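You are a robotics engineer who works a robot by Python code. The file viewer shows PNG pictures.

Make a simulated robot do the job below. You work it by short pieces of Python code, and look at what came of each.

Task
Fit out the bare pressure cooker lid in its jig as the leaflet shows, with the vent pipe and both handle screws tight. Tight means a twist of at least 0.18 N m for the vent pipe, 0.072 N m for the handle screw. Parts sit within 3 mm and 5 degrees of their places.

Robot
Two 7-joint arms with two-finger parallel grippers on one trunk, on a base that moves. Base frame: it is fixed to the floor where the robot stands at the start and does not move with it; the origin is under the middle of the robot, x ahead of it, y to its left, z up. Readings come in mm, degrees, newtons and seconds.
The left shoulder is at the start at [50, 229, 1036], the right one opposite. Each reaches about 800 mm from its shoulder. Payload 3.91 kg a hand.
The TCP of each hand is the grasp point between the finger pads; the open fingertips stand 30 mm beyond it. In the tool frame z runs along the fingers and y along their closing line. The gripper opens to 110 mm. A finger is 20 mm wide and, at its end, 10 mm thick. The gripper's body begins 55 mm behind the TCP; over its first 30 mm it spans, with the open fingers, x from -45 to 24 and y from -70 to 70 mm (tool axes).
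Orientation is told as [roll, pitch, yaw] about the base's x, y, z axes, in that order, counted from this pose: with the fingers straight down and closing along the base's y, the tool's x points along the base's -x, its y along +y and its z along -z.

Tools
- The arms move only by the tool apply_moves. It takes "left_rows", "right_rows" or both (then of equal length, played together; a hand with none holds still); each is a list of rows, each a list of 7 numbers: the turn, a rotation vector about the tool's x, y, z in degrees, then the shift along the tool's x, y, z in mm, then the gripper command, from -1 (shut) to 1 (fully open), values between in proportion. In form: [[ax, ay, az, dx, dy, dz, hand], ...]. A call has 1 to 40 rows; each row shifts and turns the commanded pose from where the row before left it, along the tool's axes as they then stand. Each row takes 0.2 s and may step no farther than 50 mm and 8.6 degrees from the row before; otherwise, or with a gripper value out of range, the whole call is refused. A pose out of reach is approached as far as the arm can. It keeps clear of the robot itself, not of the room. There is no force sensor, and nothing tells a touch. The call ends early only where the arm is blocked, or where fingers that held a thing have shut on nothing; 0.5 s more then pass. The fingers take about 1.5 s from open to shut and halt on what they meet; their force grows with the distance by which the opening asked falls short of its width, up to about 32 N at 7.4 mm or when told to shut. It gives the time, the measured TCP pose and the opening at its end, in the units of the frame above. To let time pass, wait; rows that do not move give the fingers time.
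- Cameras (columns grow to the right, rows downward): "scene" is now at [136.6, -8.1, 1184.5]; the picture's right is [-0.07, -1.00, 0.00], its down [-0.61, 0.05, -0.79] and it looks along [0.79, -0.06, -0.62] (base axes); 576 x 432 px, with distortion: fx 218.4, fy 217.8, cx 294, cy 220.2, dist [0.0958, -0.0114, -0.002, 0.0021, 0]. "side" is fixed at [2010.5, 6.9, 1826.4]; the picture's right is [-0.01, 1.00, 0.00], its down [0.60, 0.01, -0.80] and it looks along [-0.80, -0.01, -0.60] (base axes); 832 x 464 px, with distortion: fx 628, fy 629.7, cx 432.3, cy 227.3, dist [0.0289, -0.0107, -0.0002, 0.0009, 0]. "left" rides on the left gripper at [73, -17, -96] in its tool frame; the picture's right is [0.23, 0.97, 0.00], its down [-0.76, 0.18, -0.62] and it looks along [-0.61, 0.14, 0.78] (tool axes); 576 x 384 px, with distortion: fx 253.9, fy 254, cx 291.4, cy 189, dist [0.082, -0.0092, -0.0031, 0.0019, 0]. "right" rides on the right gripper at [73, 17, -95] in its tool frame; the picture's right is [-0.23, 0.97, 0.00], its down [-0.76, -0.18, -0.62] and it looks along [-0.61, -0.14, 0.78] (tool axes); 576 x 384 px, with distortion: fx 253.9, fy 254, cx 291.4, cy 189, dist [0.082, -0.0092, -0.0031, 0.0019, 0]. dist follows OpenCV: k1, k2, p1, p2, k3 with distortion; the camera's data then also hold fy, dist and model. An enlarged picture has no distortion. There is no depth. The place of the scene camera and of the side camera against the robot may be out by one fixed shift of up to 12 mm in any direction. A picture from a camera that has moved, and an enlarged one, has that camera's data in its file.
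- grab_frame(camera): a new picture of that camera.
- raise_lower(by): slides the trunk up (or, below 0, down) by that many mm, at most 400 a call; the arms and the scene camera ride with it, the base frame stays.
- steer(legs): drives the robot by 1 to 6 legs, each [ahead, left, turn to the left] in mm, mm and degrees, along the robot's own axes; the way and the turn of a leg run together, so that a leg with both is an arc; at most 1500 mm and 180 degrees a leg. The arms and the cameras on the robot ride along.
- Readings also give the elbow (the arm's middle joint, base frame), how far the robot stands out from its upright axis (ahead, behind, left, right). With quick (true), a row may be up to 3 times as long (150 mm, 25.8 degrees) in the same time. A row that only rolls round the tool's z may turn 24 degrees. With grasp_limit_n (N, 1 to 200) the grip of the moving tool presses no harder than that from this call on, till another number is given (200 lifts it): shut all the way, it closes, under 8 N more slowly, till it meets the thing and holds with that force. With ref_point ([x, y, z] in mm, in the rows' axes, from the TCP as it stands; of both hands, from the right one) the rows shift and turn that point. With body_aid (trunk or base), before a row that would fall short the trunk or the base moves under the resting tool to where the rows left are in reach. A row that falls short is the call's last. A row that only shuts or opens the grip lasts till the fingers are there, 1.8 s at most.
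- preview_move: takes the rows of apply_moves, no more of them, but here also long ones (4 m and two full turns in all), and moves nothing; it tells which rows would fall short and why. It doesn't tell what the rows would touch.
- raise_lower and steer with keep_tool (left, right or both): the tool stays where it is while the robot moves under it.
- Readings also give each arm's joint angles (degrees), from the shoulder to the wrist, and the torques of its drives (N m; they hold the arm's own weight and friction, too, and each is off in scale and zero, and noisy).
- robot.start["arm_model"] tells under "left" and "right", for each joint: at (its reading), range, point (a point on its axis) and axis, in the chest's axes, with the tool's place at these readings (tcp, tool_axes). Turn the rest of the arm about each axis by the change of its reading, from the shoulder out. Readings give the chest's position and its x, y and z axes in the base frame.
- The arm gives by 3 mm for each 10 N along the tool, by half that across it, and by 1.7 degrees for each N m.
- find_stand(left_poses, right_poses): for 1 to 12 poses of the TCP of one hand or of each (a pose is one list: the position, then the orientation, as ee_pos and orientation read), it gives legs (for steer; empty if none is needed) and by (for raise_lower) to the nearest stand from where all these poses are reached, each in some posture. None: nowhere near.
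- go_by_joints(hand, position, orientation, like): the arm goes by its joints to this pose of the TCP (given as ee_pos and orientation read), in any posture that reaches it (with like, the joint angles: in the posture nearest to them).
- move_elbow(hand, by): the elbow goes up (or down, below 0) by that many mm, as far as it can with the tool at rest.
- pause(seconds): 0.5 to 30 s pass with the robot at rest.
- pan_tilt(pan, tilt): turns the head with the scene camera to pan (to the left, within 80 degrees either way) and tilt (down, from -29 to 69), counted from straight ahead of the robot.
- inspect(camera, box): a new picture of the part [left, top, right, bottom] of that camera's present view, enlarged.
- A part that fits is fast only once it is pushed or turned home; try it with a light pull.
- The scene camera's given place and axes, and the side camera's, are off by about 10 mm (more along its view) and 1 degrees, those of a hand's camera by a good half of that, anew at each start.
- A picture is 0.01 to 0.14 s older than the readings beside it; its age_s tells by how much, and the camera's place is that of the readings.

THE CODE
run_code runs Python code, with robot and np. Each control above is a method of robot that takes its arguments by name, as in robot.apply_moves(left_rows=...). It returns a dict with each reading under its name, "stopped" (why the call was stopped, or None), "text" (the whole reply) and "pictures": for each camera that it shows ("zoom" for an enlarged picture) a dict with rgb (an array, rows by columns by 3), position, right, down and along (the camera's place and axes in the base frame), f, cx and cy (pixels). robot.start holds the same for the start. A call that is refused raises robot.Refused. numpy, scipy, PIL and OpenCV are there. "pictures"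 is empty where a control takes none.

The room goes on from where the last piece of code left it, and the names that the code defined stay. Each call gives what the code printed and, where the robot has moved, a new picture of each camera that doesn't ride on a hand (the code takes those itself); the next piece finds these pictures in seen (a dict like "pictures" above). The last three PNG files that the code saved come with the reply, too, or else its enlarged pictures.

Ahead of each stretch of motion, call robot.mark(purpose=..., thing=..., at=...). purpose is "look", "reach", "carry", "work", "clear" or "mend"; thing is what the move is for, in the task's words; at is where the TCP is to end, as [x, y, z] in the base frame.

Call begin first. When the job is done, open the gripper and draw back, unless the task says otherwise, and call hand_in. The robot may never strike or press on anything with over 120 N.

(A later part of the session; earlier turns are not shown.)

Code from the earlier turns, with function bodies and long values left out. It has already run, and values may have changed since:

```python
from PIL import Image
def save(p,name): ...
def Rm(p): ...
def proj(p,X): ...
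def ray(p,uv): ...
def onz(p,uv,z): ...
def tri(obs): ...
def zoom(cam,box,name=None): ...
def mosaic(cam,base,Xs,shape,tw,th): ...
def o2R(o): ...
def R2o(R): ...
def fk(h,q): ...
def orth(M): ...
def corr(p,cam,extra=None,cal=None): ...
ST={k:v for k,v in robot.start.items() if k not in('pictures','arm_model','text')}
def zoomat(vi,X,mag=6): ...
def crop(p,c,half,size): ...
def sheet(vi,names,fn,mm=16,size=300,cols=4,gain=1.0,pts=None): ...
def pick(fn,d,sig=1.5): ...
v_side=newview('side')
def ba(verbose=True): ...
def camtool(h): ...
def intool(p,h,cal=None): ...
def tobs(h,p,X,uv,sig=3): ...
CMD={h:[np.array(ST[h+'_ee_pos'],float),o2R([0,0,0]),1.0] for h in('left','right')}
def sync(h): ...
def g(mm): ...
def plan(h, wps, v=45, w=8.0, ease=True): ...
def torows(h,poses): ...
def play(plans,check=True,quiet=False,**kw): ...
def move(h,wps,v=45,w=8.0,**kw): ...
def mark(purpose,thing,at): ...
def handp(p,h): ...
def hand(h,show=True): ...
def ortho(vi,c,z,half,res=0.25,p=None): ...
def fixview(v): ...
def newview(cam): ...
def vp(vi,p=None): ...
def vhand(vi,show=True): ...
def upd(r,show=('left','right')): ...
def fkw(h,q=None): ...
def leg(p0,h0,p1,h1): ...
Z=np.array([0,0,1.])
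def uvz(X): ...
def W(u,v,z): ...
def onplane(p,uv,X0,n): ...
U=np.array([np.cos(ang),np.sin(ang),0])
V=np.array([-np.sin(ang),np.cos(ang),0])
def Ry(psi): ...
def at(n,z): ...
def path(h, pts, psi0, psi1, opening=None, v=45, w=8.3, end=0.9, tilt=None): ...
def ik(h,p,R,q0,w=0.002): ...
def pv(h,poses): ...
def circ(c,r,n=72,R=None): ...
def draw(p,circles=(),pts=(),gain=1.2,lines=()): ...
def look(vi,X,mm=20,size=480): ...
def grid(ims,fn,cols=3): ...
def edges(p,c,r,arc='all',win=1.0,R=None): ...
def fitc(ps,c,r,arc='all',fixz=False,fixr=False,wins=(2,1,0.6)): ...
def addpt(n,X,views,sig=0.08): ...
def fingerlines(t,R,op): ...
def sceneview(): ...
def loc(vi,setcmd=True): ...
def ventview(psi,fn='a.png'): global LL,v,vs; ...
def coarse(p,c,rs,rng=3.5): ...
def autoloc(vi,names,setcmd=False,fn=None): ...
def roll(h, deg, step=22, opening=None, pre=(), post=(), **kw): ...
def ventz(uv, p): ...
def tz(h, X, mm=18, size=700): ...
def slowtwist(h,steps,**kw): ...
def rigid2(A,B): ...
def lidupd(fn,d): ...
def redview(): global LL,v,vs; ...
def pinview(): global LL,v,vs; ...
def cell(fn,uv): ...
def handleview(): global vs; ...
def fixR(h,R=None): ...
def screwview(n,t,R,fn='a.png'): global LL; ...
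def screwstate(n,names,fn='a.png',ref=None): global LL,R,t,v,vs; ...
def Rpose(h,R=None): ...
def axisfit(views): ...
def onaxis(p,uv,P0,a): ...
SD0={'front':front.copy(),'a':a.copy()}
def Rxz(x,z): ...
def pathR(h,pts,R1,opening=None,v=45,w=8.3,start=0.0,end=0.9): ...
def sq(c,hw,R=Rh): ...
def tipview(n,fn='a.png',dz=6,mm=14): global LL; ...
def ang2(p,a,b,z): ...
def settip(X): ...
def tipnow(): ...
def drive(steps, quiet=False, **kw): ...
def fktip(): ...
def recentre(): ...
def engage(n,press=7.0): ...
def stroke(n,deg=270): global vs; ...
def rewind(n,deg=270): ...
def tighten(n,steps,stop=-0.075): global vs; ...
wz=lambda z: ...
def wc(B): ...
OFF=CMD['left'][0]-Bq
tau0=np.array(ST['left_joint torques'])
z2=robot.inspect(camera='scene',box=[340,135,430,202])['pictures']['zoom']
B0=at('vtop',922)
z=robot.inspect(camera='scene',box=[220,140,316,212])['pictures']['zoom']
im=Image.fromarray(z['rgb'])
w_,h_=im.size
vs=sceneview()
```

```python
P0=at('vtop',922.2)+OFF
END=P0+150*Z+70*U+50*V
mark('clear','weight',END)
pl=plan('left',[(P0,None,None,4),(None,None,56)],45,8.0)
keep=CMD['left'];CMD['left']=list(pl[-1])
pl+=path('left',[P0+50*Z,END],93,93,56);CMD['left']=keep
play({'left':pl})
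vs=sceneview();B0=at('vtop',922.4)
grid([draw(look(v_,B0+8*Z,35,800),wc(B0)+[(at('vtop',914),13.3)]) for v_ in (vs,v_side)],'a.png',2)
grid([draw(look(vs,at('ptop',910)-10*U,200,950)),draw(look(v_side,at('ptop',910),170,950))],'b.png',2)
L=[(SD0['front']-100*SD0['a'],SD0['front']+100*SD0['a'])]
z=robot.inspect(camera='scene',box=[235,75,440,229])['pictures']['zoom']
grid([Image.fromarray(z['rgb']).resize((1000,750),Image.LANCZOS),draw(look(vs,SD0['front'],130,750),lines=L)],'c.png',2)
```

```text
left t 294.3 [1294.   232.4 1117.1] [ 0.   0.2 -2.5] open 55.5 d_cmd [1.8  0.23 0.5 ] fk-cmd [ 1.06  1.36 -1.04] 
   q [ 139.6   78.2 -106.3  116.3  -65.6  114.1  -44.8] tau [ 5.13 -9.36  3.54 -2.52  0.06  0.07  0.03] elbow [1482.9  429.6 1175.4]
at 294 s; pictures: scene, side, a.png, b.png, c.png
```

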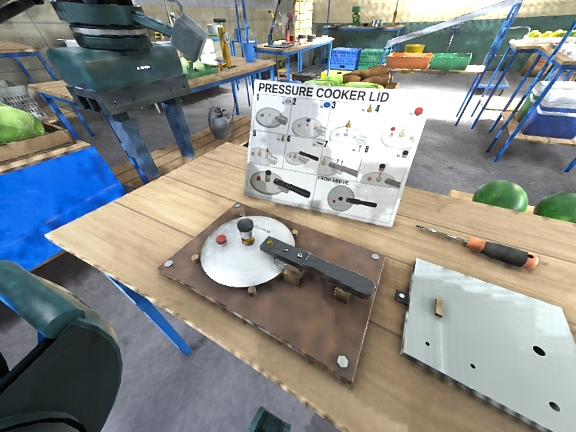

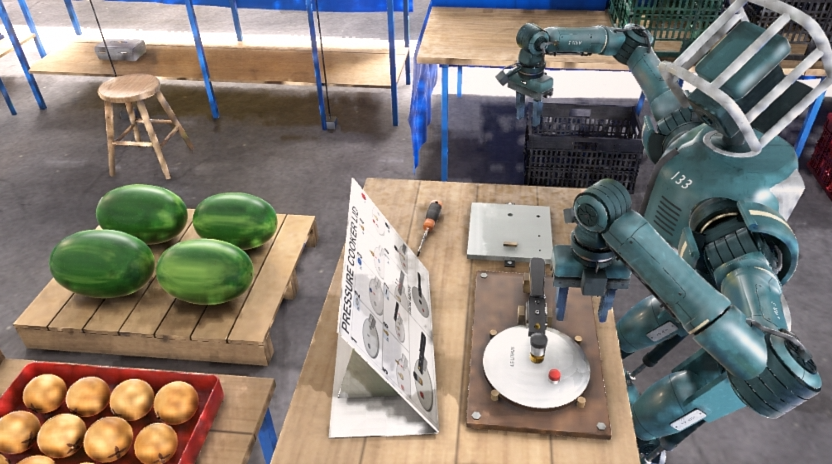

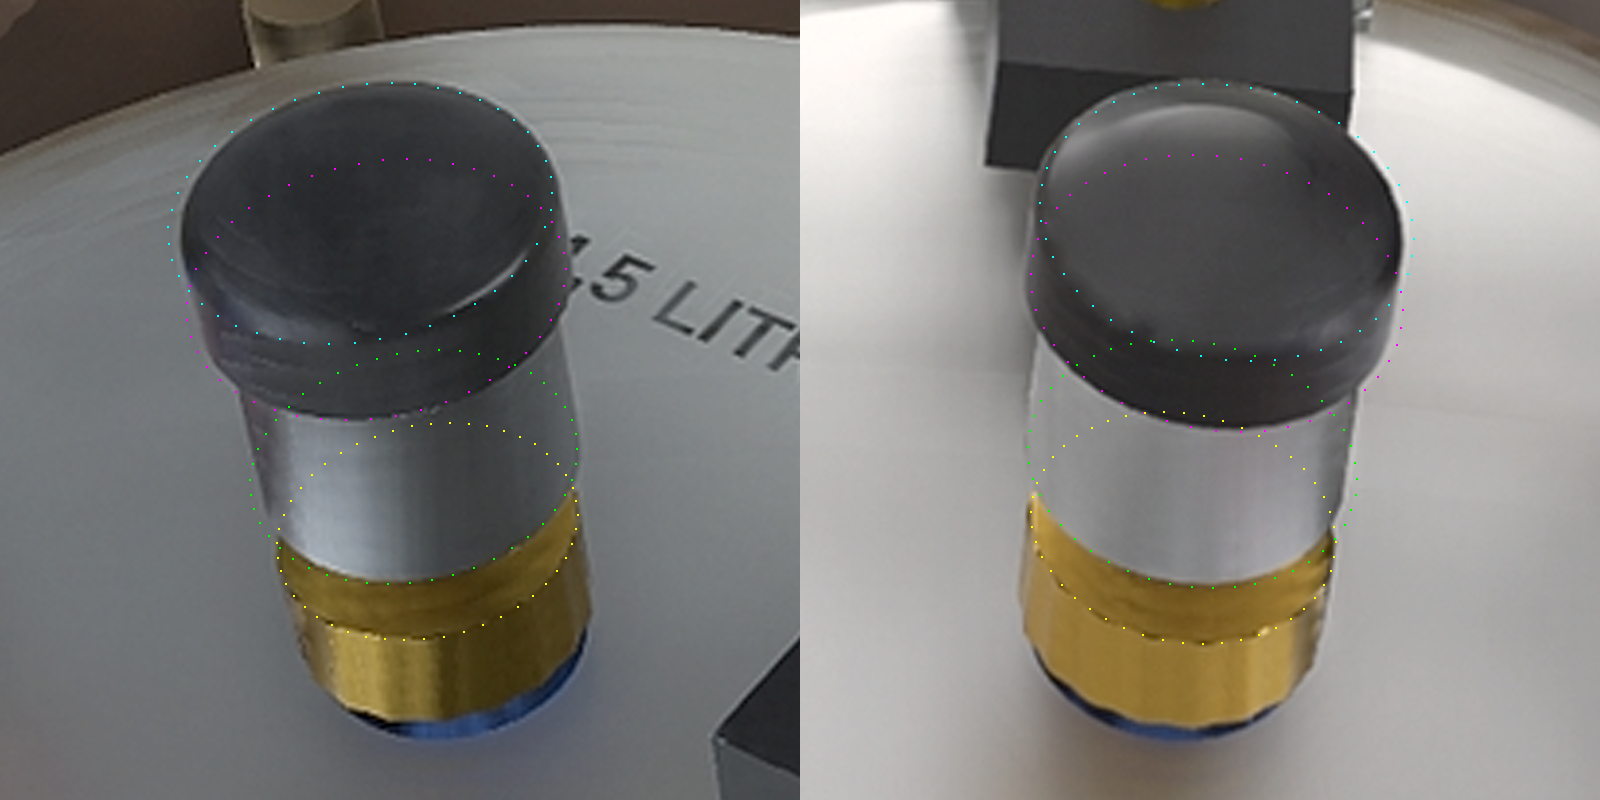

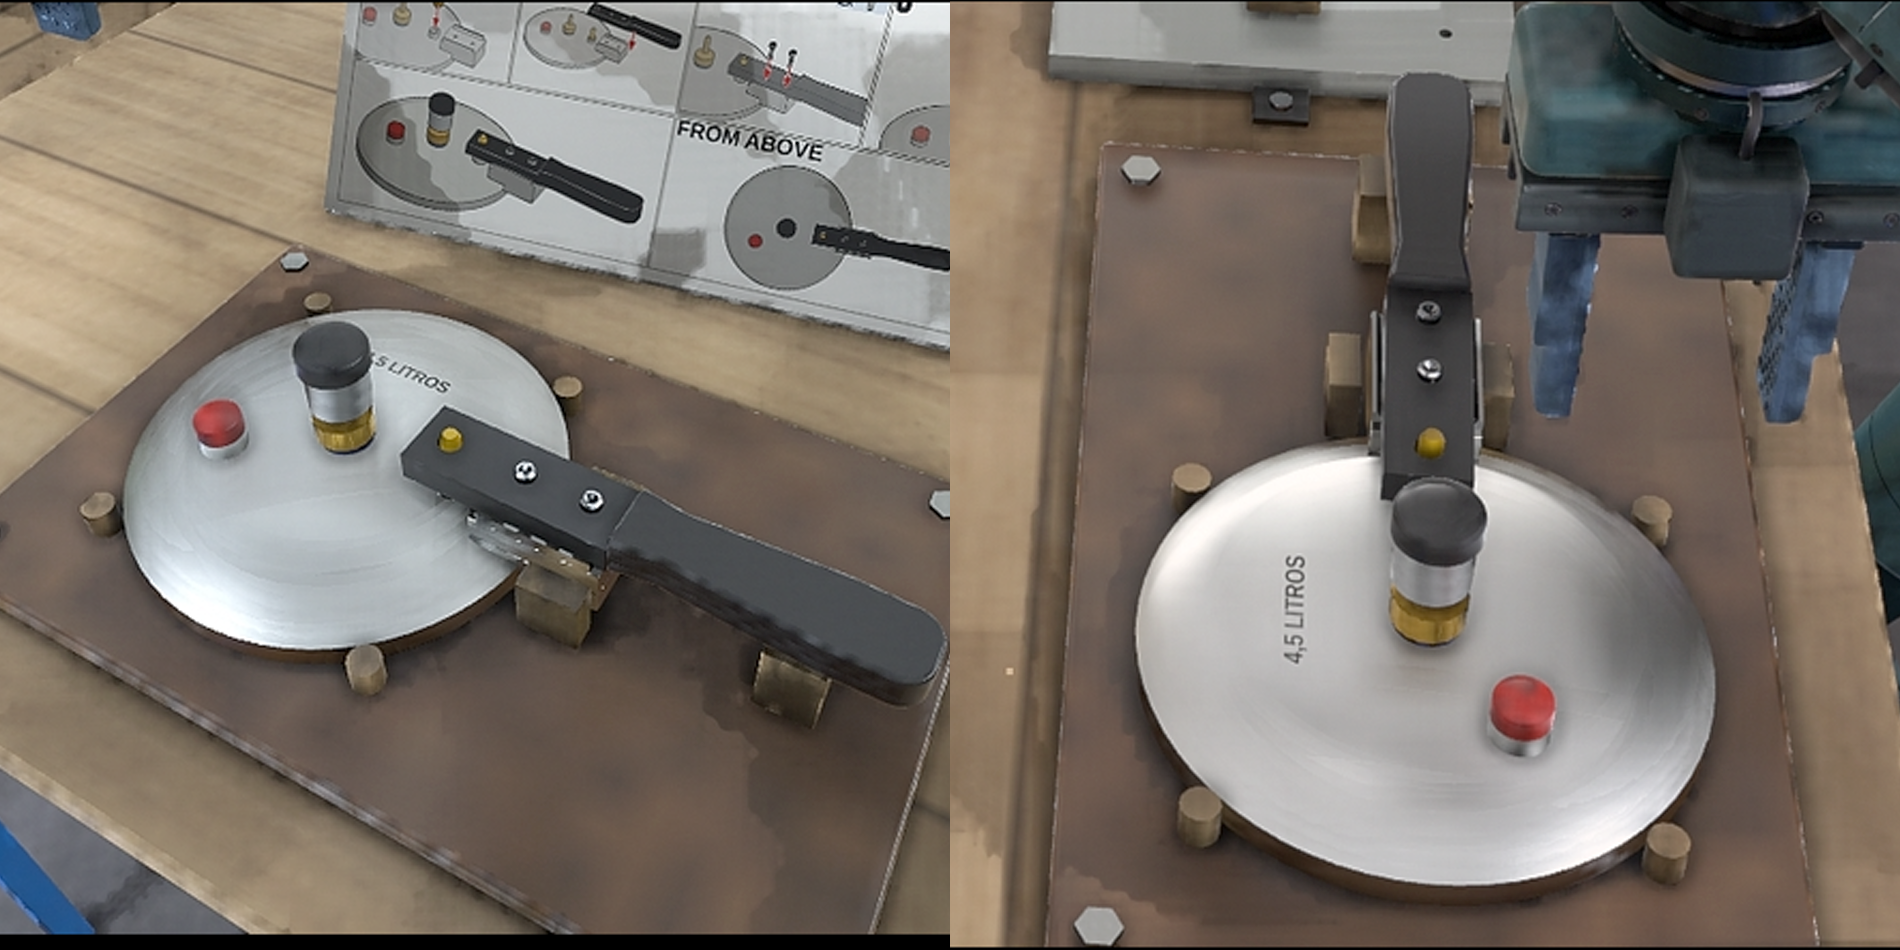

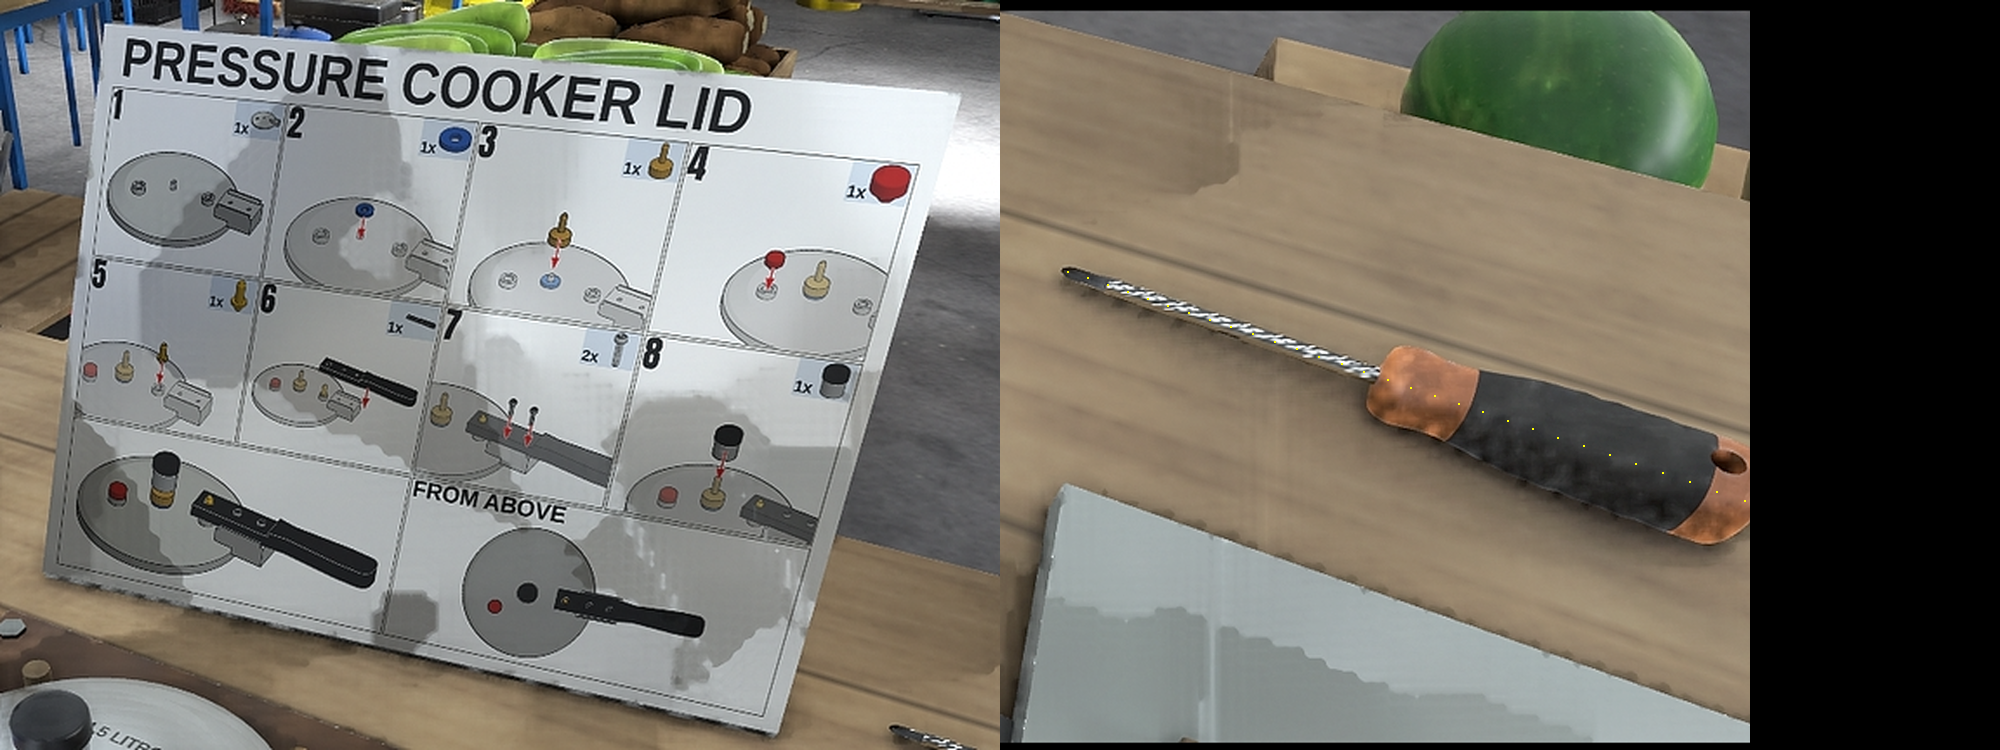

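Request:
hand_in()

```text
Handed in.
```

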